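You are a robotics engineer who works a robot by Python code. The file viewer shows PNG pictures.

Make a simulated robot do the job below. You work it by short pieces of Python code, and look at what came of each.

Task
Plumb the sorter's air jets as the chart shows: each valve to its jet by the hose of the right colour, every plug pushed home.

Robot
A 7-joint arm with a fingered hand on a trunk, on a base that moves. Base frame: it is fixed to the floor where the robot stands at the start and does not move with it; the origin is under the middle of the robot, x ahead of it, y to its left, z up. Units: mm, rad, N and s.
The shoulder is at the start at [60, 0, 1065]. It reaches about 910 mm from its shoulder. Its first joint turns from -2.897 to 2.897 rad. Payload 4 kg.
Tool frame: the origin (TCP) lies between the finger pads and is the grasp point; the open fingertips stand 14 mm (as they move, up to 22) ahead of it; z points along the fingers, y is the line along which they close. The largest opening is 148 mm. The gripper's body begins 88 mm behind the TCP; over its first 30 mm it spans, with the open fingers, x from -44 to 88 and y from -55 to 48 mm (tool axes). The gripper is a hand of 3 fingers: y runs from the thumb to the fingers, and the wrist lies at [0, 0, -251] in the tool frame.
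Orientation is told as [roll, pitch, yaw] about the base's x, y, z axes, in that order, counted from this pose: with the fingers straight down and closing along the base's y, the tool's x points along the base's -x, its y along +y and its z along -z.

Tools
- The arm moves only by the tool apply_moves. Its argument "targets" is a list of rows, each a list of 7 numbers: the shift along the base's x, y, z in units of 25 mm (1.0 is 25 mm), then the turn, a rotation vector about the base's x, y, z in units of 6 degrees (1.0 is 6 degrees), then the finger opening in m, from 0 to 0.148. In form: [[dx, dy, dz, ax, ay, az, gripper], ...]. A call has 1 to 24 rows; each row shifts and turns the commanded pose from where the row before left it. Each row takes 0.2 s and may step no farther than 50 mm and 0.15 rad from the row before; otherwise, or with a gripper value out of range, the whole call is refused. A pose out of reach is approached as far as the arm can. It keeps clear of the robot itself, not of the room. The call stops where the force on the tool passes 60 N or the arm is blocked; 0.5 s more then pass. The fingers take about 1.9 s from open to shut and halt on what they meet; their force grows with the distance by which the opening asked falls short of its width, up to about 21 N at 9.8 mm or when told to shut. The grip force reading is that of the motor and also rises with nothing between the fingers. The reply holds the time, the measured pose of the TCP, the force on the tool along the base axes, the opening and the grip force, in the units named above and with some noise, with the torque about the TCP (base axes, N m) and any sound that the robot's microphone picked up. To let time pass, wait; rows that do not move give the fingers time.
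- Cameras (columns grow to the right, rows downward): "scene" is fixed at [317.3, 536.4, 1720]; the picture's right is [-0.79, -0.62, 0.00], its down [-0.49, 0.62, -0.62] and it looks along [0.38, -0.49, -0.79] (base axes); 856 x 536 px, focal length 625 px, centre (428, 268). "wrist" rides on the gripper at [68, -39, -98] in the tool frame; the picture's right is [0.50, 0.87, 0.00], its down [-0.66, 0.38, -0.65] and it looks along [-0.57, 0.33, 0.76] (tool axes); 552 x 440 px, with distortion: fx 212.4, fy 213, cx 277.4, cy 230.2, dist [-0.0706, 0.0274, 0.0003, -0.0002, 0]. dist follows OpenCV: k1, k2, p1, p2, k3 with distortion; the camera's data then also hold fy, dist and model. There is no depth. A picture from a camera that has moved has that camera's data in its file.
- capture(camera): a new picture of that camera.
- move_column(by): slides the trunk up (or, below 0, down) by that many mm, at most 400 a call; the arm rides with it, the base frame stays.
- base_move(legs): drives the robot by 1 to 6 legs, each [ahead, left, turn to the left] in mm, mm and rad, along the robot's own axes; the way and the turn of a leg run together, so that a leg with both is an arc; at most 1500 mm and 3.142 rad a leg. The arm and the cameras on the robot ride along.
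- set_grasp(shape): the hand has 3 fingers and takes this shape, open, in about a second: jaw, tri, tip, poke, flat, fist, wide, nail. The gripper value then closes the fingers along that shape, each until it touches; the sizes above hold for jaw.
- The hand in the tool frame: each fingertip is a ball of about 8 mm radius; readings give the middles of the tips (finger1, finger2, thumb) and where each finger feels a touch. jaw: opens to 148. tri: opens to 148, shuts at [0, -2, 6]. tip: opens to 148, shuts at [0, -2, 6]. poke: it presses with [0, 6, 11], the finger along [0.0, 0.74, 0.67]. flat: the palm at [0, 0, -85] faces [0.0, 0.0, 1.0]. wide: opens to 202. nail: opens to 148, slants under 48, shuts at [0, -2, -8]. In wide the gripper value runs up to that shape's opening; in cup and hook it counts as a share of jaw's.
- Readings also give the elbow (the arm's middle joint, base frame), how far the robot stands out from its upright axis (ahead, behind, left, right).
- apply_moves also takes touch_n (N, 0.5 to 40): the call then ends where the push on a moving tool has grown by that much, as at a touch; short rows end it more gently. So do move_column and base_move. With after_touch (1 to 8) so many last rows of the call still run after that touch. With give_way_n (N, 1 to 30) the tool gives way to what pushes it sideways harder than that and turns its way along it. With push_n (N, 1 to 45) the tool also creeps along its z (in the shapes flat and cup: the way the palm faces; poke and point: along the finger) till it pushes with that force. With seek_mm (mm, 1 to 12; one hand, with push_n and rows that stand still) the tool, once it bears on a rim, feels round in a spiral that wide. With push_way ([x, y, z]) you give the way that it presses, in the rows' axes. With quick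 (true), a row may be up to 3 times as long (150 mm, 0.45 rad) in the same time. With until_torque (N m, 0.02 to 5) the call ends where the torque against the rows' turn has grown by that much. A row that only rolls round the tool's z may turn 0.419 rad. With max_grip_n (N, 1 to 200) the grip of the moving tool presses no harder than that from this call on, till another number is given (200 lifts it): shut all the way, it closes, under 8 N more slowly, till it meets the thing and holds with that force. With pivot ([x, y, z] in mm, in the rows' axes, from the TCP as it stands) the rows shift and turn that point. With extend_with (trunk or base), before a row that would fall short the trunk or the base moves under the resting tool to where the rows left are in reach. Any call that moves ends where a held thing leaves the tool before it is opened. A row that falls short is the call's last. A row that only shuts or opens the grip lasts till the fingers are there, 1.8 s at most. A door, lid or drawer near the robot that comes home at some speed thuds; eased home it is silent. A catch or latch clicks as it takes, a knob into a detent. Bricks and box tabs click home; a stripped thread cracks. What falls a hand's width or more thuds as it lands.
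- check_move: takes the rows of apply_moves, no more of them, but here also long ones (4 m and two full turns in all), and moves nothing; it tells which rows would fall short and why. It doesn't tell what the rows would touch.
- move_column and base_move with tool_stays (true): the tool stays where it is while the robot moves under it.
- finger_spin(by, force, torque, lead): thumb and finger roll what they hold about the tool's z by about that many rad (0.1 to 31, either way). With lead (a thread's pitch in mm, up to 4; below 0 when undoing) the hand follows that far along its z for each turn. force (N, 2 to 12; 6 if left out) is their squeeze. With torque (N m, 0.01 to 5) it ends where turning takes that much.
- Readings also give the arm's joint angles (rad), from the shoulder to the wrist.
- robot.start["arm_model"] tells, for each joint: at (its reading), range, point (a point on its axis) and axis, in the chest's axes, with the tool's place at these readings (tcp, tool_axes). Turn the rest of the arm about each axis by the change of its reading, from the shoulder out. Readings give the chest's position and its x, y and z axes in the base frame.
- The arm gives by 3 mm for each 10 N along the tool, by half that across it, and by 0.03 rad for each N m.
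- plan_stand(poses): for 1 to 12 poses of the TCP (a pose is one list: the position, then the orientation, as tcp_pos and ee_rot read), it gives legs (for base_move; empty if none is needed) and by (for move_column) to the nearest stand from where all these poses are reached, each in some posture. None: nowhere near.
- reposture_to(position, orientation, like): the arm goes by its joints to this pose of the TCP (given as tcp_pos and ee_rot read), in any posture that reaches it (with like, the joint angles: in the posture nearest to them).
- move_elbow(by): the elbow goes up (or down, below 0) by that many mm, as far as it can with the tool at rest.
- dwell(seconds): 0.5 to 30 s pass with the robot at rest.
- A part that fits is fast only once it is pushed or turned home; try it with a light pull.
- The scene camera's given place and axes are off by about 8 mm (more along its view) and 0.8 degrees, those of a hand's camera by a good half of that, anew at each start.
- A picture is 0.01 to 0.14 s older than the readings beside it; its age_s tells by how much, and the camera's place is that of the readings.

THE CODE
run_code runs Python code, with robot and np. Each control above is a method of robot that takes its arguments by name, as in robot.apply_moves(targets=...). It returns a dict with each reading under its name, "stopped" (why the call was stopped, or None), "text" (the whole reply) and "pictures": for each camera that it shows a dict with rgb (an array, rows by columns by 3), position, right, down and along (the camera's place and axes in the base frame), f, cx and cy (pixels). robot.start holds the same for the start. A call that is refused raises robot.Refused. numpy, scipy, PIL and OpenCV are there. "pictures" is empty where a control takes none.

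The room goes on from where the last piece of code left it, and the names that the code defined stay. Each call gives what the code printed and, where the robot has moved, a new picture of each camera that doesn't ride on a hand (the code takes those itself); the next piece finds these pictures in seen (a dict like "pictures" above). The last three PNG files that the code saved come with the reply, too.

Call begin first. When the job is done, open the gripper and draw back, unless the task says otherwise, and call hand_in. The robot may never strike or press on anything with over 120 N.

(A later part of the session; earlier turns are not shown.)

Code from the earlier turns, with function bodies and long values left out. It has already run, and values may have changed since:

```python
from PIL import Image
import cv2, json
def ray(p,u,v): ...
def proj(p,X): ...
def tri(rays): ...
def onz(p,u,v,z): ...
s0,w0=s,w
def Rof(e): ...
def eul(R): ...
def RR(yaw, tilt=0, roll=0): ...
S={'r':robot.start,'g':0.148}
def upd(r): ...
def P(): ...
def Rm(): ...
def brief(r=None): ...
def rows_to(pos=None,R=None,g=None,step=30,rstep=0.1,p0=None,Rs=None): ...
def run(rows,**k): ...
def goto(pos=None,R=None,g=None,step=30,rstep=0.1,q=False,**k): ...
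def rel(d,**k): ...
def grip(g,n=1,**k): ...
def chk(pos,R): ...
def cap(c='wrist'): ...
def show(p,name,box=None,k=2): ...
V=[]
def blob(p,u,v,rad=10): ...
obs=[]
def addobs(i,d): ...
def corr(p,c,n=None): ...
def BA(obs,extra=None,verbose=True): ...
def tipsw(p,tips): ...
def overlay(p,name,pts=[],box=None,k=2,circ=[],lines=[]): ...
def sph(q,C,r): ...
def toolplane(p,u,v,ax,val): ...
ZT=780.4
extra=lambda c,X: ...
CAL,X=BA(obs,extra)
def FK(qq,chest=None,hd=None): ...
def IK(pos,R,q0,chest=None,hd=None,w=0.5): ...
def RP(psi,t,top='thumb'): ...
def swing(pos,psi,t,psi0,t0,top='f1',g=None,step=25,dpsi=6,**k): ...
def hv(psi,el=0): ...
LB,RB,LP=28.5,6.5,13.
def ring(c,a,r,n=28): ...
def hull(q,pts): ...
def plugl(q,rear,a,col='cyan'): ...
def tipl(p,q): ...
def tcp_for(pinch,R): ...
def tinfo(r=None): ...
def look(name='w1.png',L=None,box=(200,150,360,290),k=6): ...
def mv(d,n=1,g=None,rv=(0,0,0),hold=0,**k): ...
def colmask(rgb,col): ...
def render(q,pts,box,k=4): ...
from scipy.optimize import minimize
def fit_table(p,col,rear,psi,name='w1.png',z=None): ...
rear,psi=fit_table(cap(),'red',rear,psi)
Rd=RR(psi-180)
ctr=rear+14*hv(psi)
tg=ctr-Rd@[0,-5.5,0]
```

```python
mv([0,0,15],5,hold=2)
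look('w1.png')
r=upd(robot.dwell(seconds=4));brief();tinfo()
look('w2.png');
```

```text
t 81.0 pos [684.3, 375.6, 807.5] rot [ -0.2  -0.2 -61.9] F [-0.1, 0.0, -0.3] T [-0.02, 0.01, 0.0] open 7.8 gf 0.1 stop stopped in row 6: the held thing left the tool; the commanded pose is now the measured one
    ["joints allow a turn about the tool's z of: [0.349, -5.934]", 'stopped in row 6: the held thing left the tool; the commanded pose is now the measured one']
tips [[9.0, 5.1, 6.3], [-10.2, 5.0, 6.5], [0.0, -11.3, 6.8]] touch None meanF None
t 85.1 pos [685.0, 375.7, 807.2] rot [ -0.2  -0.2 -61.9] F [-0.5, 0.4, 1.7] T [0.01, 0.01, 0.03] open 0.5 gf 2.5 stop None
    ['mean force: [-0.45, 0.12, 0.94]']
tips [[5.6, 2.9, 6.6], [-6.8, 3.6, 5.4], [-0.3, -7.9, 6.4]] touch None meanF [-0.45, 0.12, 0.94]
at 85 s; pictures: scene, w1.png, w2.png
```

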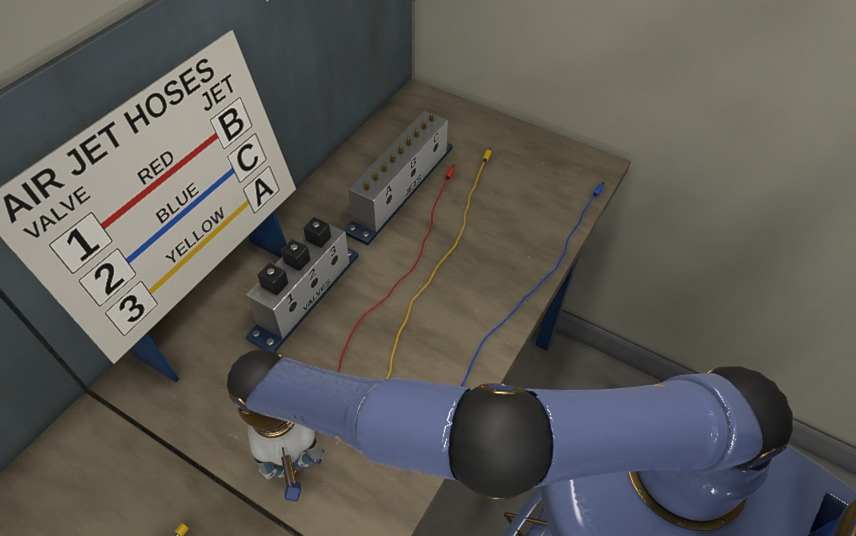

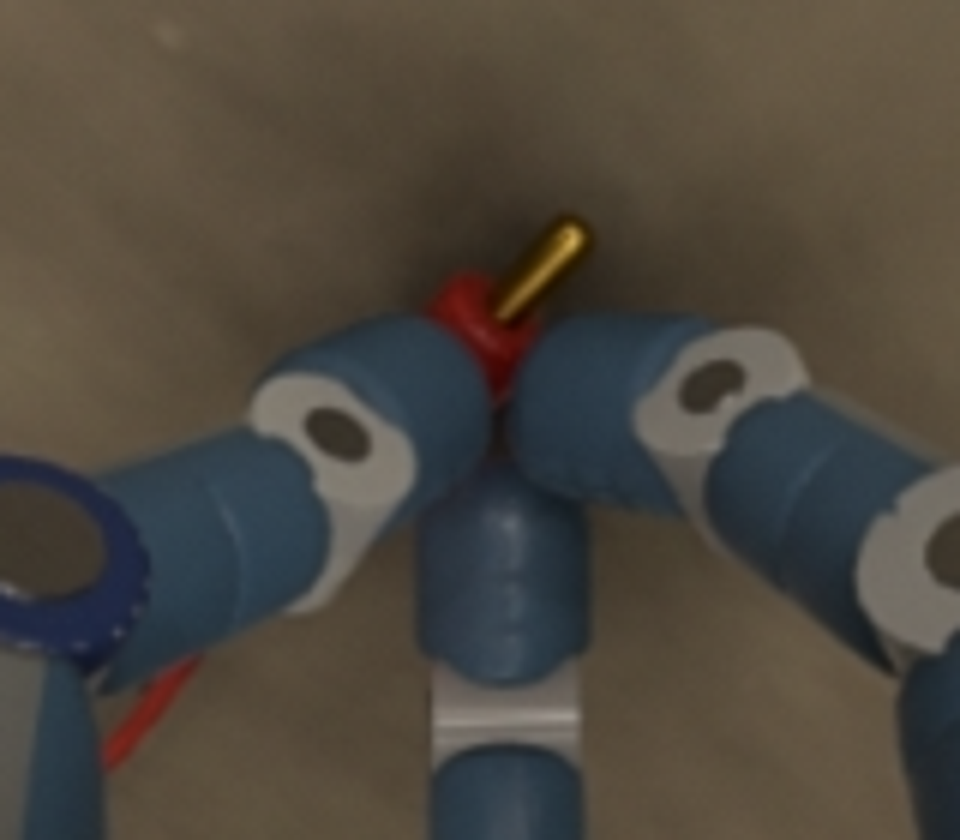

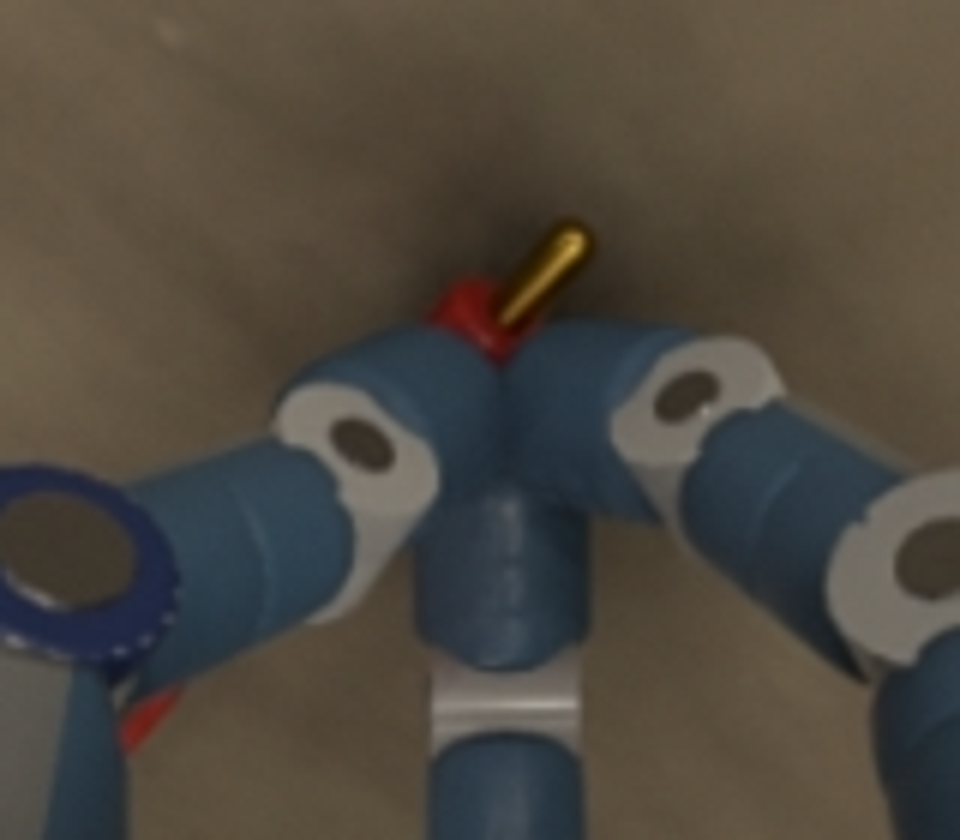

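```python
mv([0,0,25],3)
upd(robot.set_grasp(shape='nail')); S['g']=0.148
grip(0.045,1)
rear,psi=fit_table(cap(),'red',rear,psi+10)
tinfo()
```

```text
t 86.2 pos [685.4, 376.1, 831.6] rot [ -0.1  -0.1 -61.9] F [0.1, -0.9, -0.3] T [0.02, -0.02, -0.05] open 0.5 gf 5.5 stop None
    ["joints allow a turn about the tool's z of: [0.349, -5.934]"]
tips [[5.6, 2.9, 6.6], [-5.7, 2.9, 5.6], [-0.3, -7.9, 6.4]] touch None meanF None
t 89.7 pos [685.3, 376.0, 831.6] rot [ -0.2  -0.2 -61.9] F [-0.1, 0.3, -1.1] T [-0.02, -0.04, 0.01] open 46.6 gf 0.2 stop None
    ['mean force: [0.01, -0.08, 0.05]', "joints allow a turn about the tool's z of: [0.349, -5.934]"]
rear [687.48 355.16 786.9 ] psi 111.0 score 559
tips [[25.6, 15.0, -8.1], [-25.8, 15.8, -8.0], [0.1, -31.1, -7.7]] touch None meanF [0.01, -0.08, 0.05]
at 90 s; pictures: scene, w1.png
```

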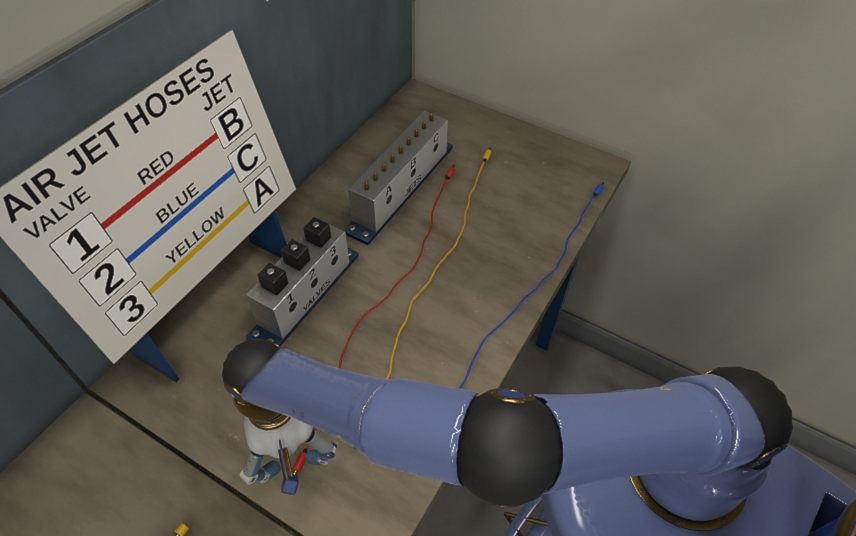

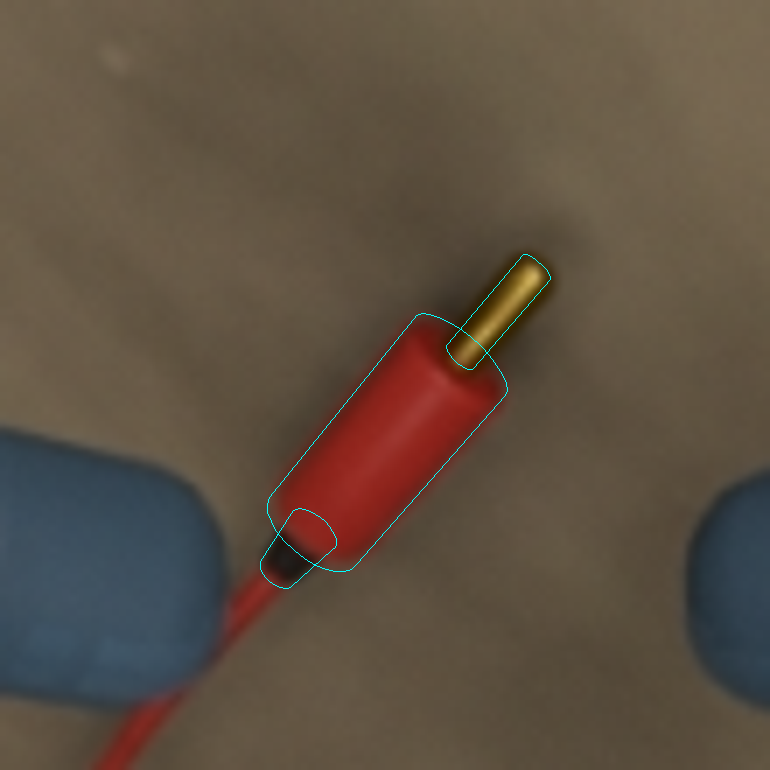

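```python
Rd=RR(psi-180); ctr=rear+14*hv(psi)
tg=ctr-Rd@[0,-4.5,0]; tg[2]=ZT+1
goto(tg+[0,0,20],Rd,g=0.034,step=10)
goto(tg+[0,0,8],Rd,step=6)
mv([0,0,-12],8,touch_n=2.5)
look('w1.png')
r=run([[0,0,0,0,0,0,0.]]*4,max_grip_n=5,push_n=3);brief();tinfo()
look('w2.png')
mv([0,0,16],2,hold=2)
look('w3.png');
```

```text
t 91.0 pos [686.7, 369.1, 801.5] rot [  0.   -0.1 -69. ] F [-0.1, 0.0, -0.5] T [0.02, 0.0, -0.02] open 33.2 gf 0.1 stop None
    ["joints allow a turn about the tool's z of: [0.175, -6.109]"]
t 92.0 pos [687.2, 370.7, 788.6] rot [  0.   -0.2 -69. ] F [-0.8, -0.3, -0.3] T [0.0, -0.01, -0.02] open 33.6 gf 0.1 stop None
    ["joints allow a turn about the tool's z of: [0.175, -6.109]"]
t 94.3 pos [685.7, 370.1, 778.5] rot [  0.   -0.1 -69. ] F [-0.7, 0.2, 0.5] T [0.04, 0.01, 0.01] open 34.0 gf 0.1 stop stopped in row 8: the force on the tool changed by as much as was asked; the commanded pose now lies on the row's line, as far along as the tool got
    ['touch: [[17.0, 9.5, 0.0], -, -]', "joints allow a turn about the tool's z of: [0.175, -6.109]", "stopped in row 8: the force on the tool changed by as much as was asked; the commanded pose now lies on the row's line, as far along as the tool got"]
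tips [[21.3, 12.1, -8.4], [-22.4, 13.1, -8.7], [0.0, -25.9, -7.5]] touch [[17.0, 9.5, 0.0], None, None] meanF None
t 96.3 pos [686.9, 372.1, 778.8] rot [  0.   -0.1 -69. ] F [-1.1, 0.5, 2.8] T [-0.01, 0.05, -0.02] open 18.9 gf 5.0 stop None
    ['mean force: [-0.65, 0.3, 3.18]', 'touch: [[10.1, 4.0, -7.6], [-12.8, 1.3, -8.8], [0.0, -14.2, -6.2]]', "joints allow a turn about the tool's z of: [0.175, -6.109]"]
tips [[12.9, 8.2, -9.1], [-12.3, 7.3, -9.1], [-0.3, -18.5, -9.6]] touch [[10.1, 4.0, -7.6], [-12.8, 1.3, -8.8], [0.0, -14.2, -6.2]] meanF [-0.65, 0.3, 3.18]
t 97.2 pos [686.0, 371.2, 794.2] rot [  0.   -0.1 -69. ] F [0.4, 0.8, 0.1] T [0.02, -0.01, 0.0] open 18.0 gf 3.5 stop None
    ['mean force: [-0.05, -0.04, 0.33]', 'touch: [[10.8, 1.9, -8.2], [-13.4, 1.2, -8.3], [-0.1, -11.4, -6.9]]', "joints allow a turn about the tool's z of: [0.175, -6.109]"]
tips [[13.9, 6.5, -9.8], [-14.2, 7.6, -9.3], [-0.1, -16.9, -9.0]] touch [[10.8, 1.9, -8.2], [-13.4, 1.2, -8.3], [-0.1, -11.4, -6.9]] meanF [-0.05, -0.04, 0.33]
at 97 s; pictures: scene, w1.png, w2.png, w3.png
```

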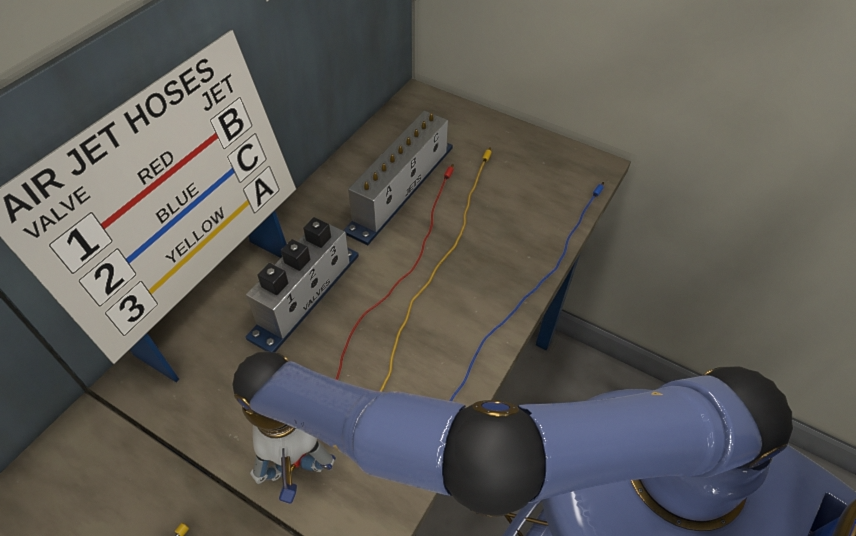

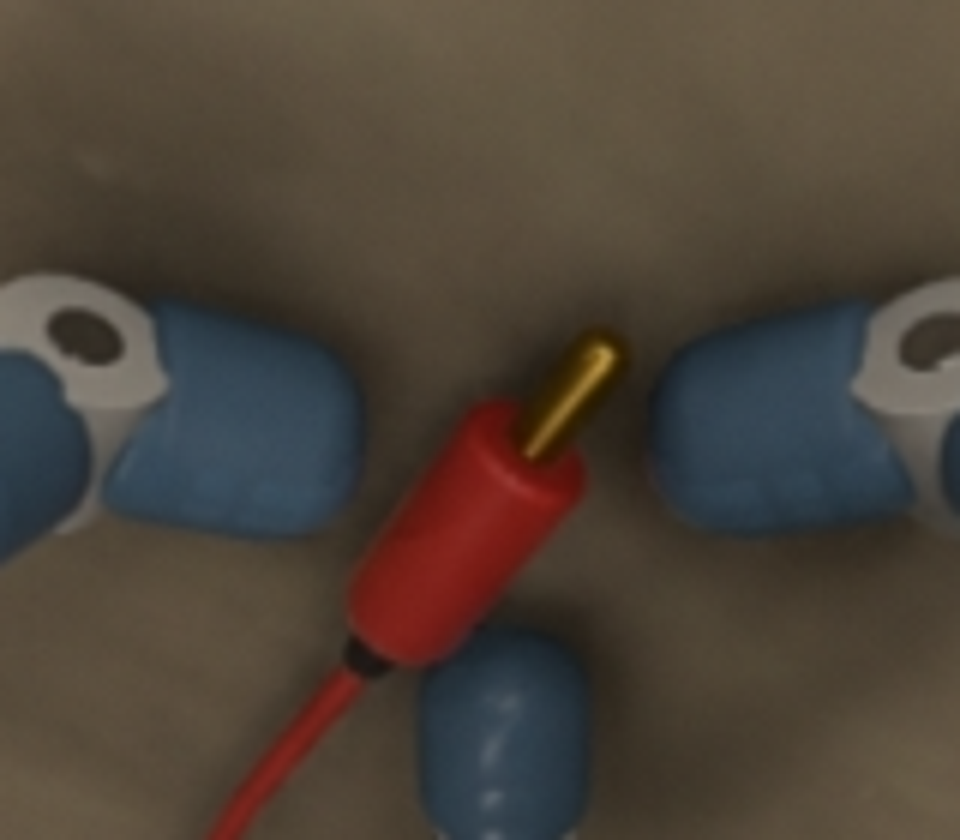

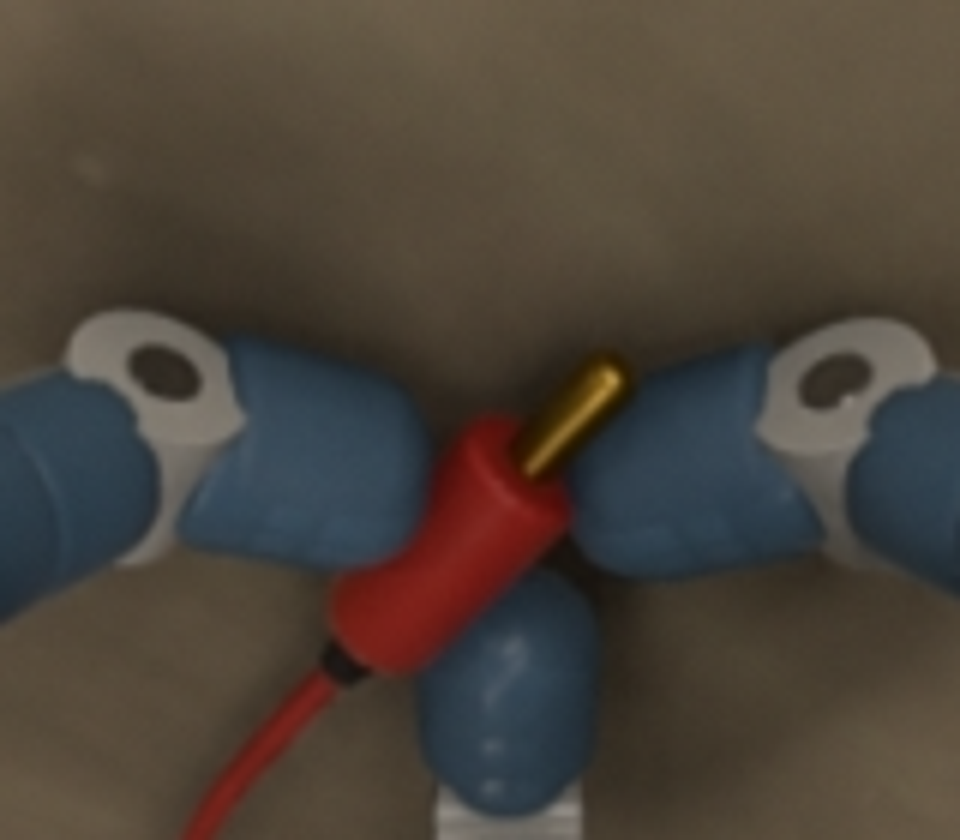

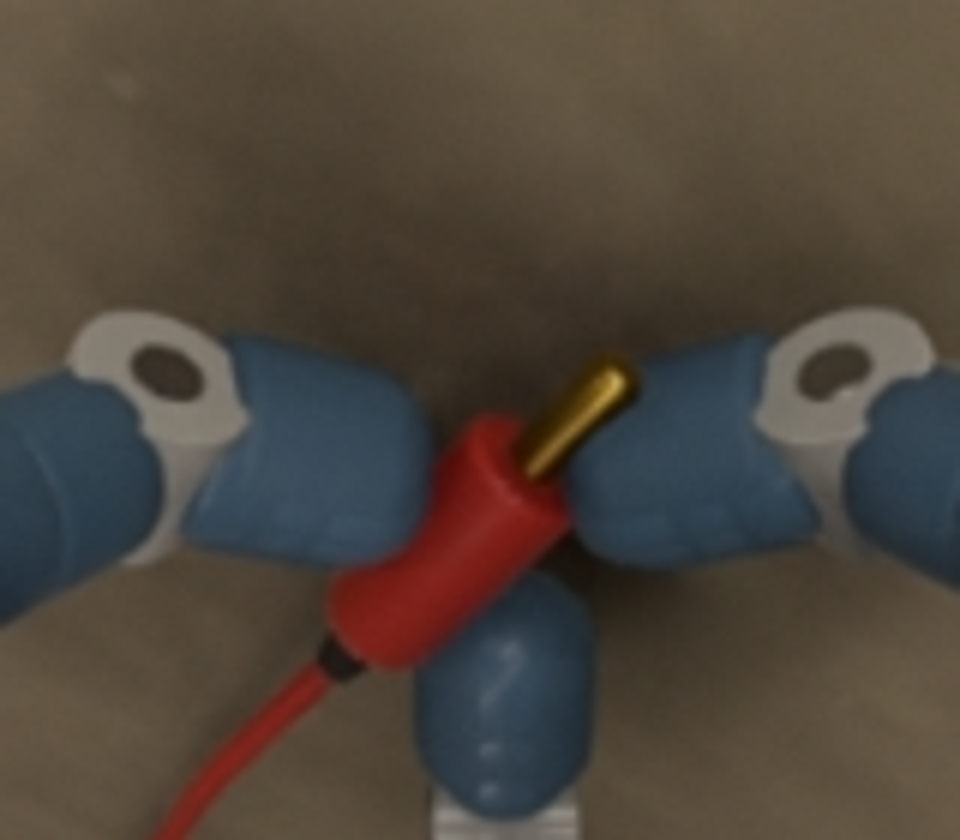

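```python
r=upd(robot.dwell(seconds=8));brief();tinfo()
p,q=look('w1.png',box=(150,130,420,330),k=4)
for (u,v) in [(322,668),(540,470),(625,372)]:
    print(toolplane(p,200+u/6-.5,150+v/6-.5,2,-8.5))
show(cap('scene'),'s1.png',(220,400,380,520),6)
```

```text
t 105.2 pos [686.0, 371.1, 794.0] rot [  0.   -0.1 -69. ] F [0.1, 0.3, 0.5] T [0.0, 0.02, -0.01] open 17.8 gf 3.4 stop None
    ['mean force: [0.11, 0.0, -0.18]', 'touch: [[9.9, 2.5, -8.3], [-12.6, 1.6, -8.1], [-0.6, -10.6, -8.3]]']
tips [[13.9, 6.5, -9.8], [-14.1, 6.6, -9.4], [-0.6, -17.4, -8.1]] touch [[9.9, 2.5, -8.3], [-12.6, 1.6, -8.1], [-0.6, -10.6, -8.3]] meanF [0.11, 0.0, -0.18]
[-22.69  -8.62  -8.5 ]
[11.91 -2.87 -8.5 ]
[24.88 -2.27 -8.5 ]
at 105 s; pictures: scene, w1.png, s1.png
```

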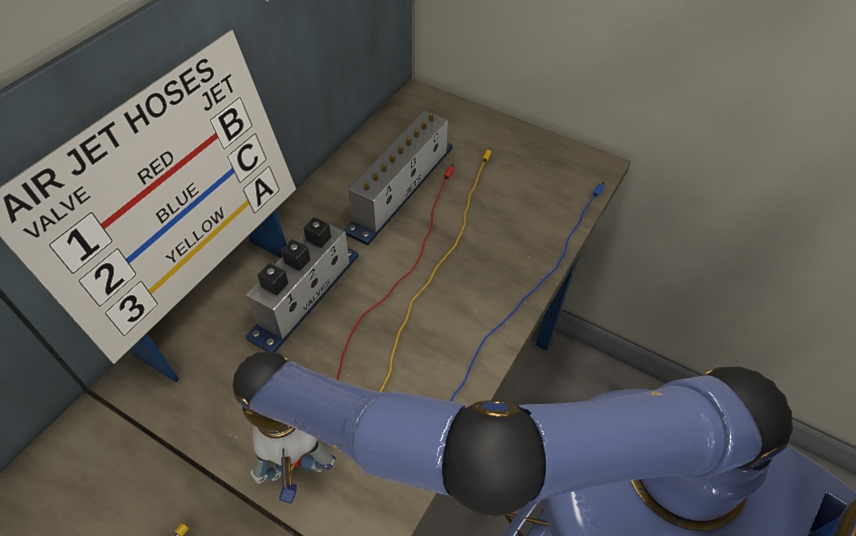

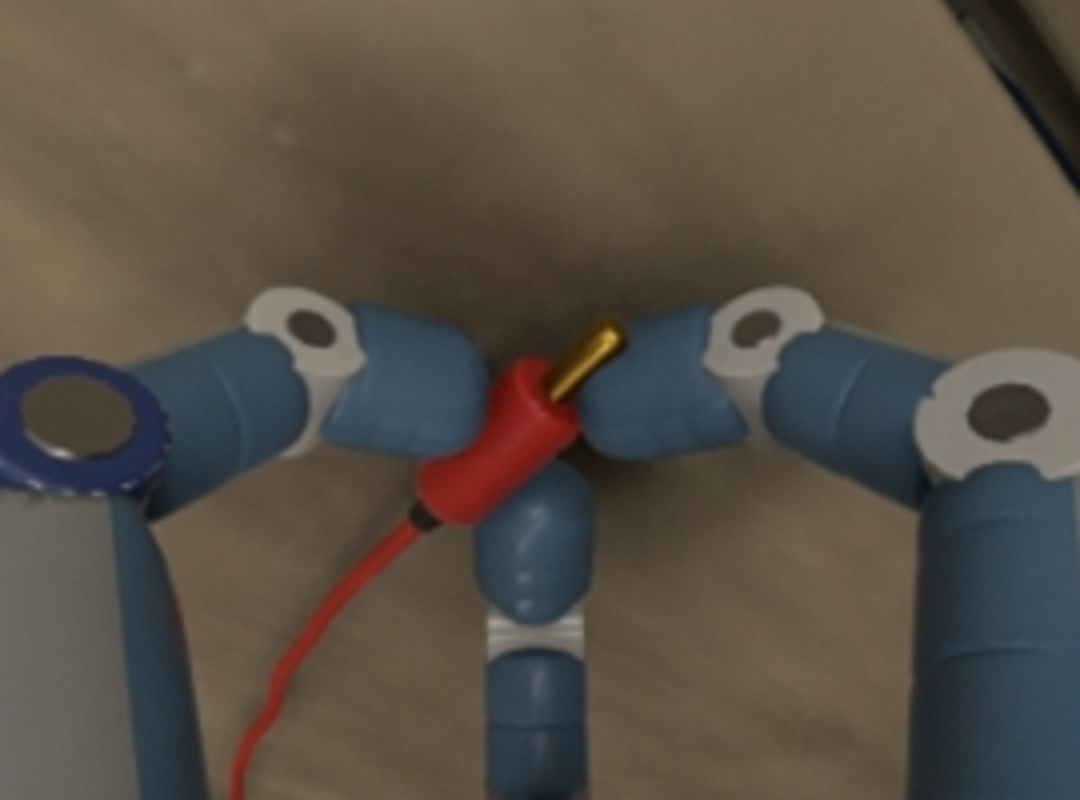

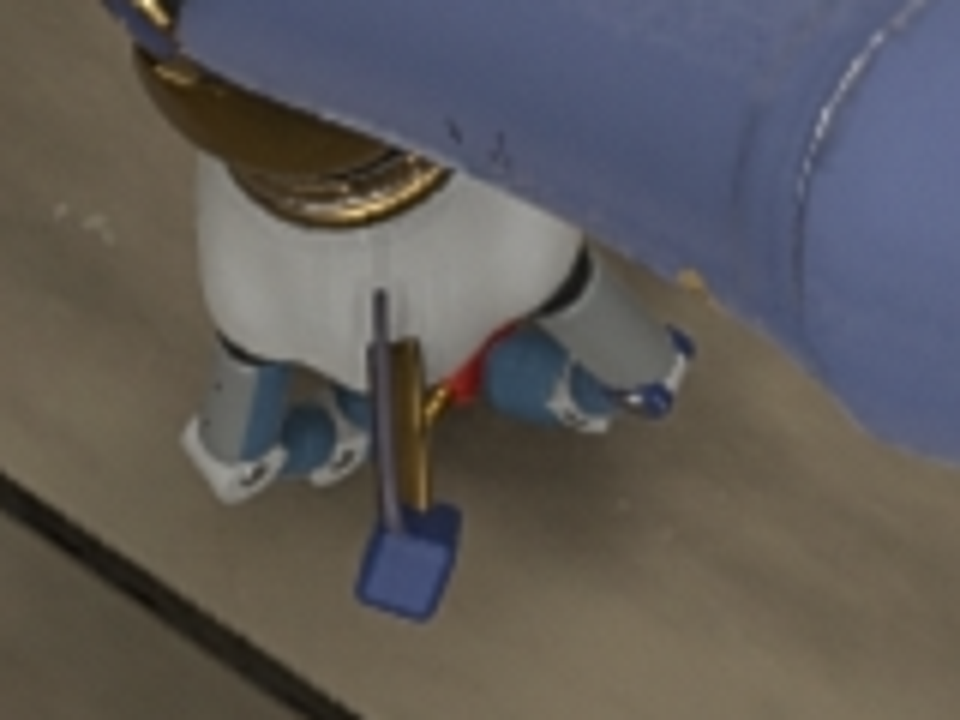

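```python
r=run([[0,0,0,0,0,0,0.]]*4,max_grip_n=10);brief();tinfo()
r=upd(robot.dwell(seconds=3));brief();tinfo()
look('w1.png')
r=run([[0,0,0,0,0,0,0.]]*4,max_grip_n=20);brief();tinfo()
r=upd(robot.dwell(seconds=3));brief();tinfo()
look('w2.png');
```

```text
t 106.1 pos [686.0, 371.1, 794.0] rot [  0.   -0.1 -69. ] F [0.7, 0.1, 0.3] T [-0.02, -0.02, -0.02] open 16.6 gf 7.2 stop None
    ['mean force: [-0.06, -0.03, -0.44]', 'touch: [[9.3, 3.1, -8.0], [-10.6, 0.2, -8.0], [-1.6, -11.7, -7.9]]', "joints allow a turn about the tool's z of: [0.175, -6.109]"]
tips [[12.6, 7.3, -9.1], [-11.9, 6.6, -9.3], [0.4, -17.1, -8.2]] touch [[9.3, 3.1, -8.0], [-10.6, 0.2, -8.0], [-1.6, -11.7, -7.9]] meanF [-0.06, -0.03, -0.44]
t 109.1 pos [686.0, 371.1, 794.0] rot [  0.   -0.1 -69. ] F [0.2, 0.0, -0.9] T [-0.01, 0.01, -0.01] open 16.2 gf 7.2 stop None
    ['mean force: [0.07, 0.0, -0.1]', 'touch: [[9.4, 3.0, -7.7], [-10.9, 1.2, -8.3], [-0.4, -11.6, -7.0]]']
tips [[12.6, 7.3, -9.1], [-11.5, 6.7, -8.5], [0.4, -17.1, -8.2]] touch [[9.4, 3.0, -7.7], [-10.9, 1.2, -8.3], [-0.4, -11.6, -7.0]] meanF [0.07, 0.0, -0.1]
t 110.0 pos [686.0, 371.1, 794.0] rot [  0.   -0.1 -69. ] F [-0.9, 0.1, 0.1] T [0.02, -0.01, -0.04] open 15.6 gf 13.8 stop None
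    ['mean force: [-0.07, 0.39, -0.08]', 'touch: [[8.4, 3.1, -8.7], [-9.9, 0.0, -6.5], [-0.9, -12.3, -7.9]]', "joints allow a turn about the tool's z of: [0.175, -6.109]"]
tips [[11.2, 7.2, -9.7], [-10.9, 6.2, -9.9], [0.5, -15.4, -9.3]] touch [[8.4, 3.1, -8.7], [-9.9, 0.0, -6.5], [-0.9, -12.3, -7.9]] meanF [-0.07, 0.39, -0.08]
t 113.0 pos [686.0, 371.1, 794.0] rot [  0.   -0.1 -69. ] F [0.7, 0.2, 0.0] T [-0.04, 0.0, 0.0] open 15.2 gf 14.3 stop None
    ['mean force: [-0.06, 0.08, -0.15]', 'touch: [[8.8, 2.8, -7.7], [-10.5, -0.1, -7.0], [-0.7, -11.7, -8.3]]']
tips [[12.1, 6.7, -8.5], [-11.1, 6.3, -9.6], [0.5, -15.4, -9.3]] touch [[8.8, 2.8, -7.7], [-10.5, -0.1, -7.0], [-0.7, -11.7, -8.3]] meanF [-0.06, 0.08, -0.15]
at 113 s; pictures: scene, w1.png, w2.png
```

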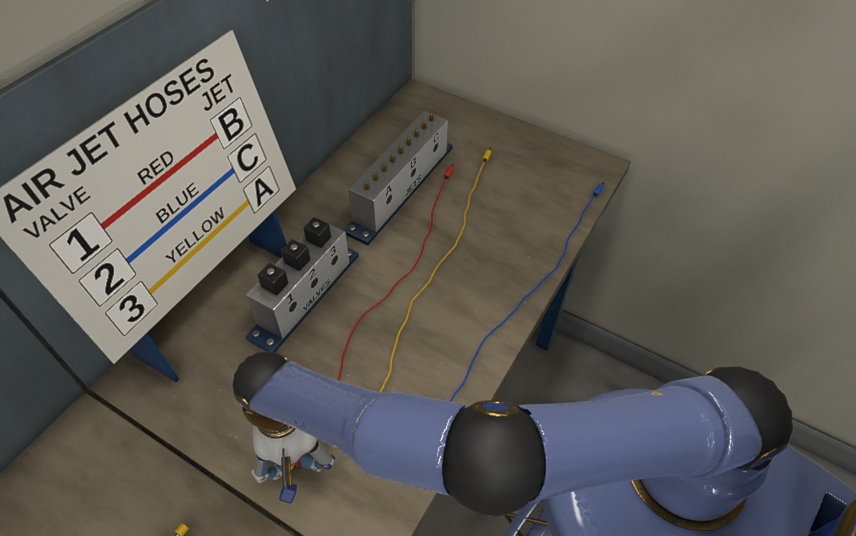

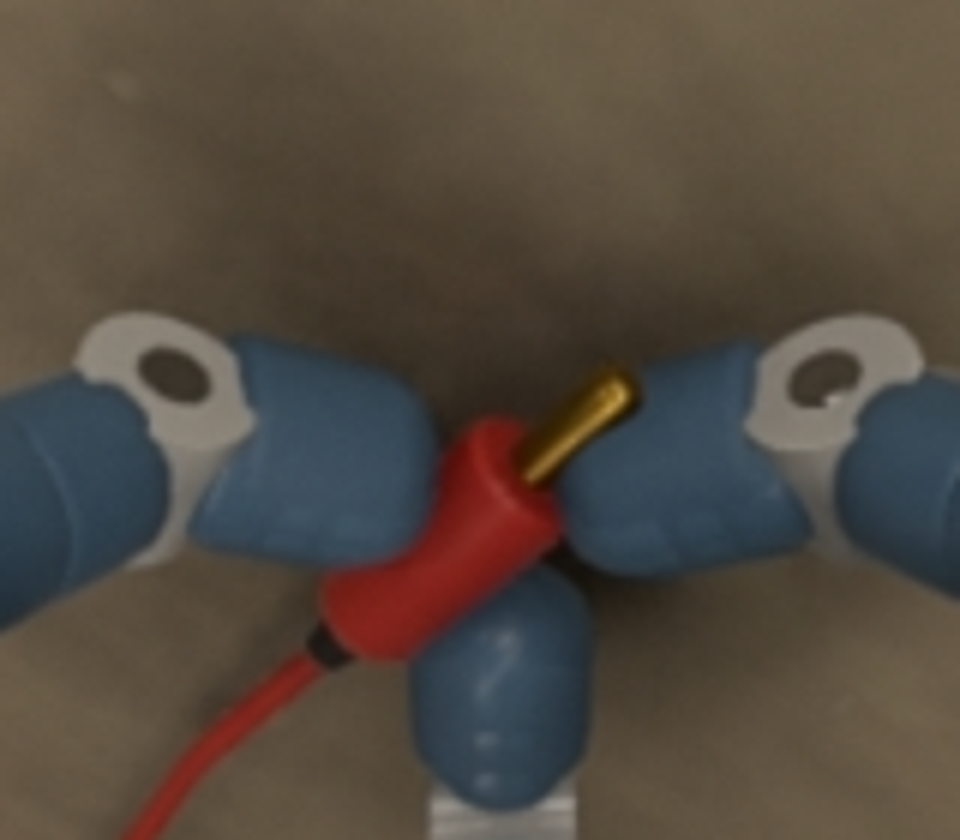

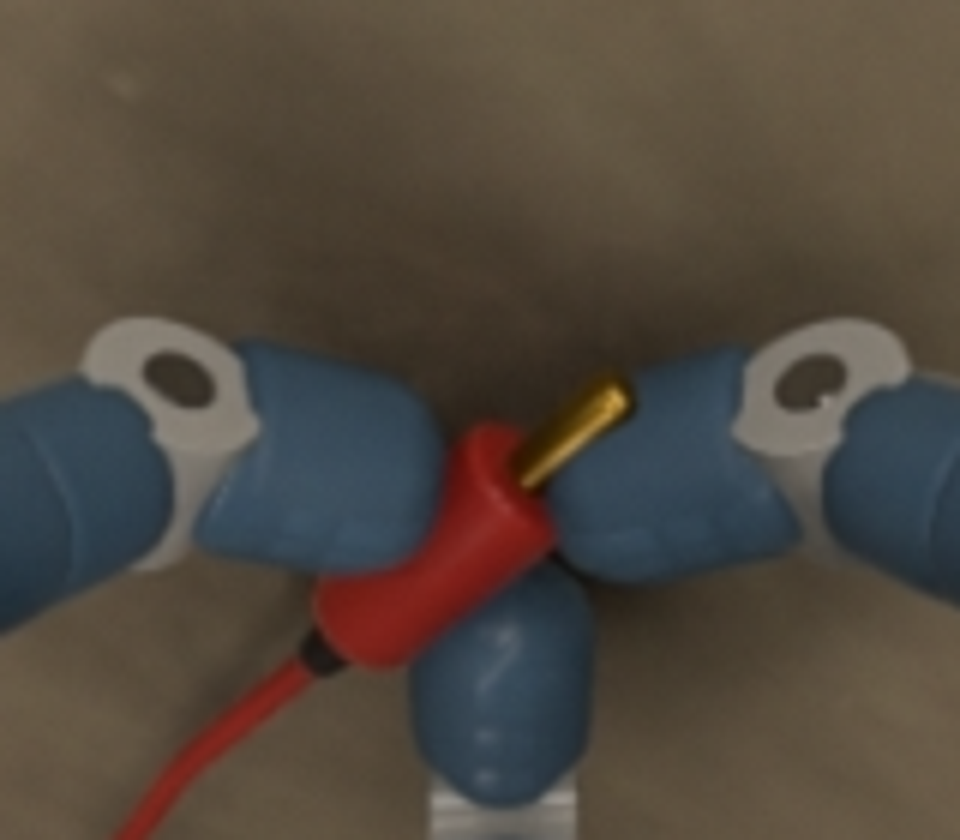

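```python
r=run([[0,0,0,0,0,0,0.]]*2,max_grip_n=8);brief();tinfo()
goto([720,330,850],RR(-45),step=15,rstep=.06); tinfo()
r=upd(robot.base_move(legs=[[50,60,0]],tool_stays=True)); brief(); print(r['joint angles'],r['robot x, y, heading'],r['stands out'])
chk([855,232,865],RR(4))
goto([800,280,905],RR(4),step=15,rstep=.06); tinfo(); print(S['r']['joint angles'])
p=cap();V.append(p);q=corr(p,CAL)
overlay(p,'w1.png',pts=[(proj(q,X[k]),'lime') for k in('tp','v1','v2','v3')],k=2);
```

```text
t 113.9 pos [686.0, 371.1, 794.0] rot [  0.   -0.1 -69. ] F [-0.3, 0.6, -0.5] T [0.01, -0.02, -0.01] open 14.5 gf 6.4 stop None
    ['mean force: [0.22, -0.15, -0.53]', 'touch: [[9.1, 2.4, -8.7], [-10.7, 0.3, -8.0], [-1.0, -11.9, -6.5]]', "joints allow a turn about the tool's z of: [0.175, -6.109]"]
tips [[12.3, 7.1, -9.1], [-11.9, 5.9, -8.6], [0.3, -16.4, -7.9]] touch [[9.1, 2.4, -8.7], [-10.7, 0.3, -8.0], [-1.0, -11.9, -6.5]] meanF [0.22, -0.15, -0.53]
t 115.7 pos [720.3, 329.3, 849.5] rot [  0.1   0.1 -45. ] F [-0.7, -0.2, 0.1] T [0.02, 0.0, -0.02] open 14.9 gf 5.5 stop None
    ['touch: [[8.6, 2.2, -8.4], [-11.3, -0.8, -8.0], [-0.6, -12.8, -7.0]]', "joints allow a turn about the tool's z of: [0.698, -5.585]"]
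tips [[12.3, 7.1, -9.1], [-12.0, 6.2, -7.5], [0.3, -16.4, -7.9]] touch [[8.6, 2.2, -8.4], [-11.3, -0.8, -8.0], [-0.6, -12.8, -7.0]] meanF None
t 118.0 pos [722.9, 329.5, 848.8] rot [  0.1   0.1 -45.1] F [-0.3, -0.2, -0.7] T [-0.02, 0.02, -0.05] open 14.9 gf 5.5 stop None
    ['touch: [[9.9, 2.2, -8.2], [-10.9, -0.3, -7.2], [-1.6, -12.6, -6.5]]']
[-1.044, 0.862, -0.869, 1.712, -2.351, -0.955, 2.22] [220.5, 123.6, 0.007] [569.0, 353.0, 327.0, 303.0]
every row is in reach
fingertips at the last pose, as now bent (base frame): [[841.0, 238.0, 875.0], [865.0, 239.0, 874.0], [855.0, 215.0, 874.0]]
t 121.5 pos [798.1, 282.0, 904.2] rot [0.1 0.1 3.9] F [-0.4, 0.3, -0.1] T [-0.02, -0.02, -0.02] open 14.9 gf 5.4 stop None
    ['touch: [[9.4, 1.3, -7.5], [-10.9, 0.4, -8.2], [0.0, -10.9, -7.4]]', "joints allow a turn about the tool's z of: [1.745, -4.538]"]
tips [[12.3, 7.1, -9.1], [-12.0, 6.2, -7.5], [0.3, -16.4, -7.9]] touch [[9.4, 1.3, -7.5], [-10.9, 0.4, -8.2], [0.0, -10.9, -7.4]] meanF None
[-0.75, 0.838, -0.744, 1.415, -2.546, -1.122, 1.415]
at 121 s; pictures: scene, w1.png
```

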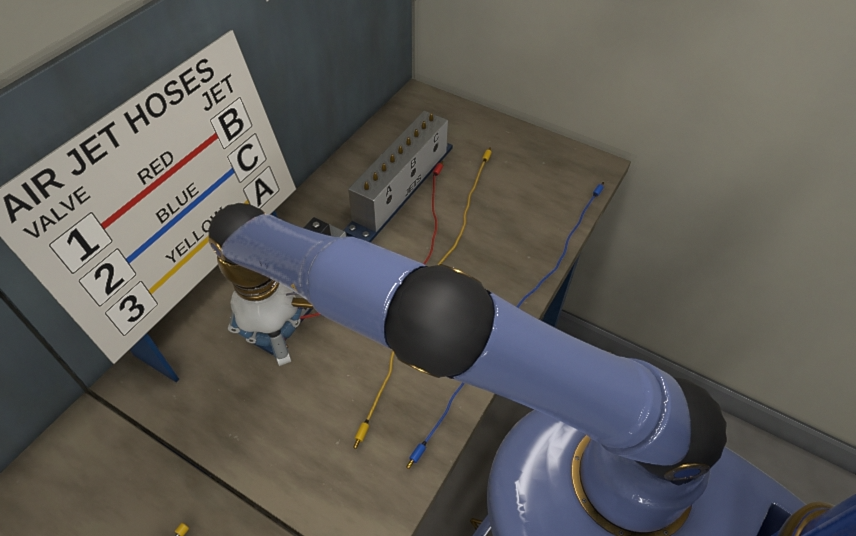

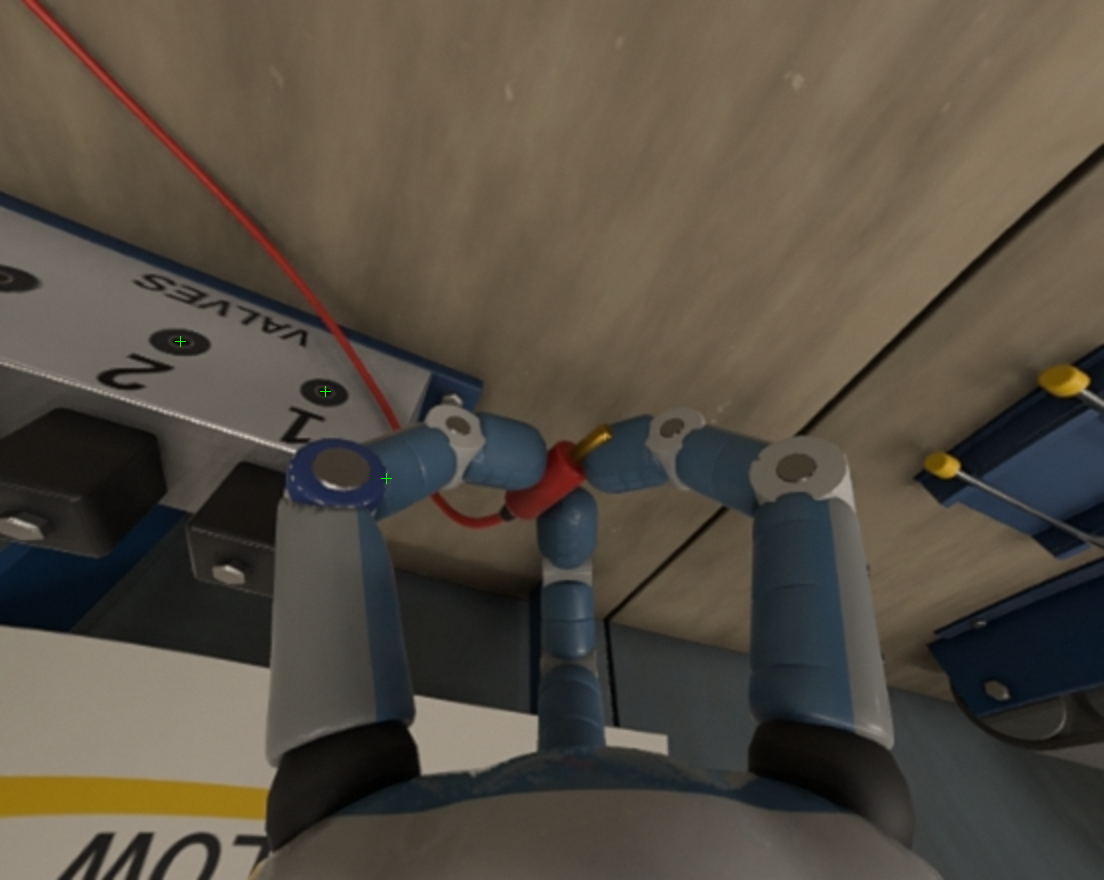

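```python
print(tri([ray(s0,113,363),ray(q,333,367)]))
print(tri([ray(s0,295,190),ray(corr(w0|{'R':Rof(robot.start['ee_rot'])},CAL),225,297.5)]))
print(tri([ray(s0,113,363),ray(corr(w0|{'R':Rof(robot.start['ee_rot'])},CAL),337,318)]))
addobs(len(V)-1,dict(v1=(325,392),v2=(180,342)))
CAL,X=BA(obs,extra)
```

```text
(array([955.35, 464.44, 917.43]), [5.1, 5.1])
(array([1011.07,   45.28,  916.26]), [0.1, 0.1])
(array([952.97, 464.56, 916.35]), [7.5, 7.5])
8 v1 -0.5 0.2 [13.17 24.03]
8 v2 -0.2 0.0 [13.03 30.52]
cal [ 8.42 -8.04 -0.97] [-0.08  0.03  0.56] sd [1.18 1.38 1.71] [0.17 0.19 0.23] rms 0.4329592166749016
A [ 909.85 -100.55  838.62] [2.84 1.88 2.93]
B [ 920.38 -187.29  839.99] [2.58 2.17 3.08]
bt [551.67 270.19 786.88] [1.45 1.79 0.69]
jp [903.9  -50.99 877.41] [3.12 1.72 2.74]
rt [672.48 398.45 786.79] [1.33 1.82 0.68]
tm [890.84  41.19 878.11] [1.73 1.51 2.27]
tp [863.85 236.12 876.87] [1.24 1.24 1.82]
v1 [867.95 196.51 838.65] [1.02 1.21 1.83]
v2 [876.12 137.12 838.83] [1.07 1.26 1.94]
v3 [884.85  77.83 838.53] [1.22 1.29 2.07]
yt [633.94 298.26 786.97] [1.23 1.53 0.67]
at 121 s; pictures: none, as the robot has not moved
```

```python
def blockl(q,corner,hd,left=True,col='yellow'):
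    f=hv(hd); s=hv(hd-90) if left else hv(hd+90)
    seg=lambda a,b:proj(q,a+np.linspace(0,1,15)[:,None]*(b-a))
    return [(seg(corner,corner+50*f),col),(seg(corner,corner+100*s),col),(seg(corner,corner-[0,0,90]),col)]
HV=8.3
Rc=RR(4)
tg=X['tp']-Rc@[-10.5,-4,0]; print(tg)
goto(tg+[-6,6,22],Rc,step=12)
goto(tg+[0,0,10],Rc,step=5);tinfo()
look('w1.png',L=lambda q:blockl(q,X['tp'],HV),box=(130,110,400,330),k=4)
show(cap('scene'),'s1.png',(180,230,380,380),5)
```

```text
[853.1  239.38 876.87]
t 123.1 pos [846.8, 243.9, 896.5] rot [ 0.1 -0.3  4.3] F [0.1, 1.1, -0.7] T [0.0, 0.01, -0.03] open 14.9 gf 5.0 stop None
    ['touch: [[8.9, 2.2, -7.6], [-11.8, 1.2, -7.6], [-1.2, -10.6, -7.0]]', "joints allow a turn about the tool's z of: [1.745, -4.538]"]
t 124.5 pos [854.2, 239.4, 890.4] rot [-0.2  0.   3.9] F [-0.7, 1.8, 0.2] T [0.02, 0.0, 0.02] open 15.0 gf 4.9 stop None
    ['touch: [[9.1, 2.2, -7.3], [-10.5, 0.7, -7.7], [-1.1, -11.1, -7.2]]', "joints allow a turn about the tool's z of: [1.745, -4.538]"]
tips [[12.3, 7.1, -9.1], [-12.2, 7.7, -7.7], [-0.6, -17.3, -10.1]] touch [[9.1, 2.2, -7.3], [-10.5, 0.7, -7.7], [-1.1, -11.1, -7.2]] meanF None
at 124 s; pictures: scene, w1.png, s1.png
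```

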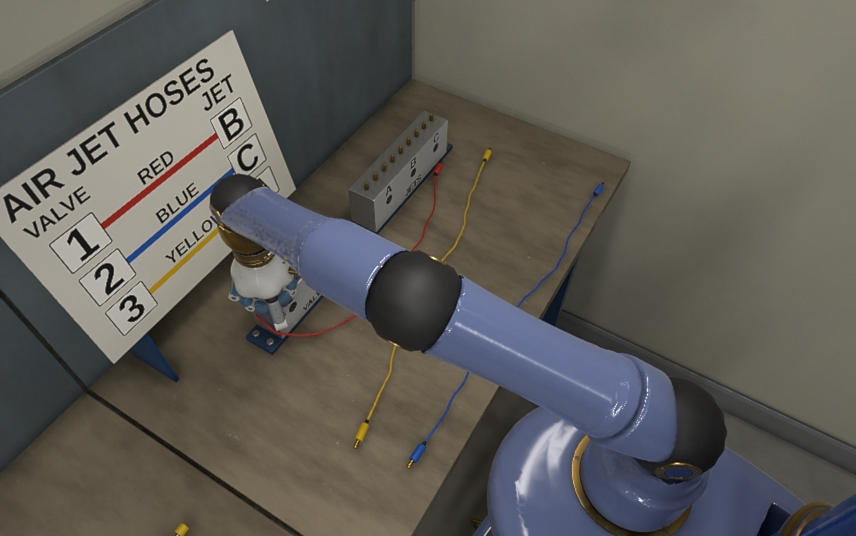

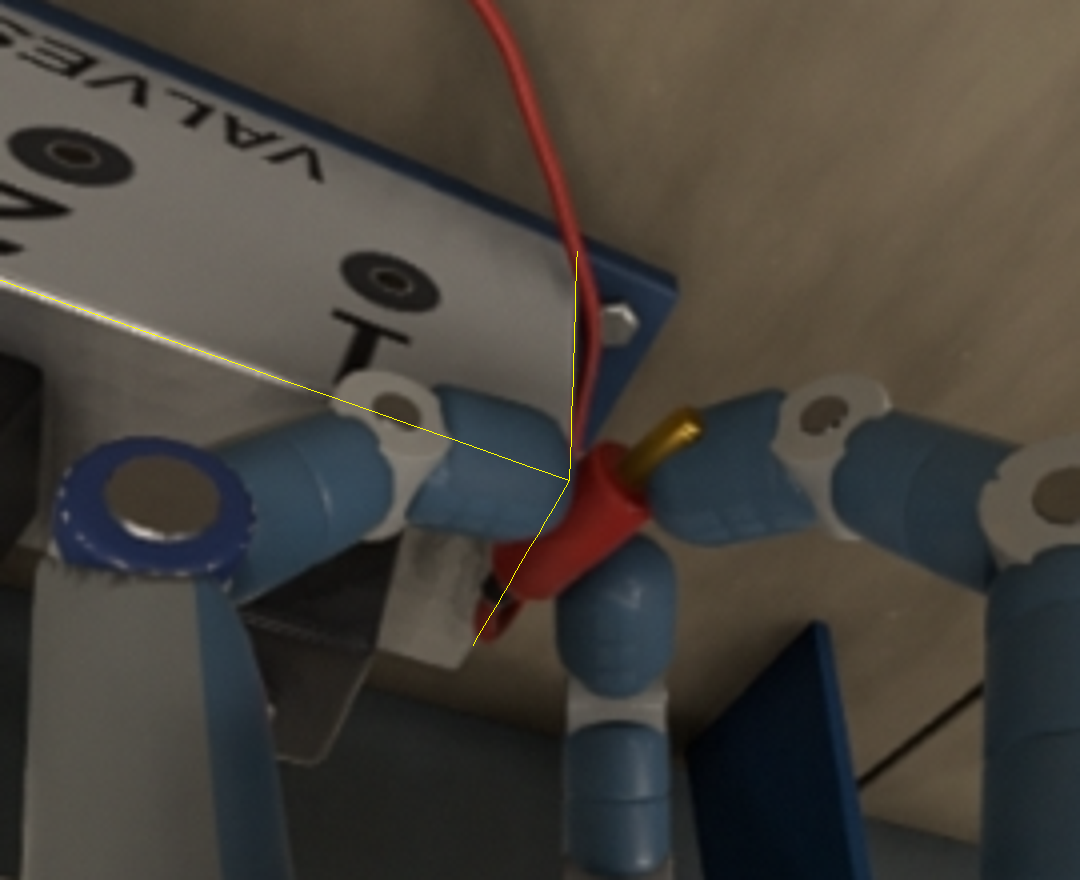

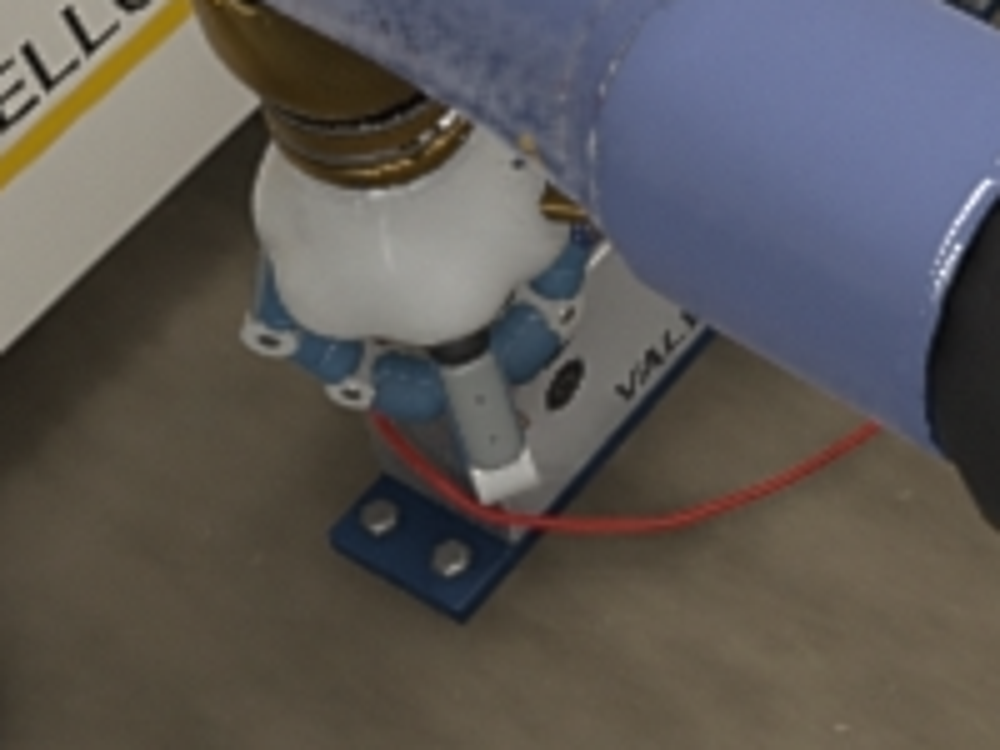

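```python
def strip(ims,name,k=4,cols=3):
    h,w=ims[0].shape[:2]; n=len(ims); rows=(n+cols-1)//cols
    a=np.zeros((rows*h,cols*w,3),np.uint8)
    for i,m in enumerate(ims): a[i//cols*h:i//cols*h+h,i%cols*w:i%cols*w+w]=m
    Image.fromarray(a).resize((cols*w*k,rows*h*k),Image.BICUBIC).save(name)
def snap(): return cap()['rgb'][170:290,225:345]
ims=[]
for d in (8,4,3):
    r=mv([-.3,0,-d],2,hold=2,touch_n=4); ims.append(snap())
    if r['stopped']: break
strip(ims,'w1.png')
```

```text
t 125.4 pos [852.4, 238.0, 882.8] rot [-0.3 -0.1  3.9] F [-0.3, -0.4, 0.6] T [-0.01, -0.03, 0.01] open 15.2 gf 6.1 stop None
    ['mean force: [-0.04, 0.38, 0.5]', 'touch: [[8.6, 2.4, -7.9], [-11.1, 0.8, -7.7], [-1.5, -10.7, -7.7]]', "joints allow a turn about the tool's z of: [1.745, -4.538]"]
tips [[12.3, 7.1, -9.1], [-11.7, 6.6, -9.3], [-0.6, -17.3, -10.1]] touch [[8.6, 2.4, -7.9], [-11.1, 0.8, -7.7], [-1.5, -10.7, -7.7]] meanF [-0.04, 0.38, 0.5]
t 126.6 pos [852.0, 237.8, 881.5] rot [-0.3 -0.1  3.9] F [-0.3, -0.5, 1.5] T [-0.01, -0.05, 0.0] open 15.6 gf 8.2 stop stopped in row 3: the force on the tool changed by as much as was asked; the commanded pose now lies on the row's line, as far along as the tool got
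    ['touch: [[8.3, 2.0, -8.2], [-10.3, 0.7, -7.6], [-1.1, -11.8, -7.8]]', "joints allow a turn about the tool's z of: [1.745, -4.538]", "stopped in row 3: the force on the tool changed by as much as was asked; the commanded pose now lies on the row's line, as far along as the tool got"]
tips [[11.5, 5.9, -9.0], [-11.5, 5.1, -9.9], [-0.6, -17.3, -10.1]] touch [[8.3, 2.0, -8.2], [-10.3, 0.7, -7.6], [-1.1, -11.8, -7.8]] meanF None
at 127 s; pictures: scene, w1.png
```

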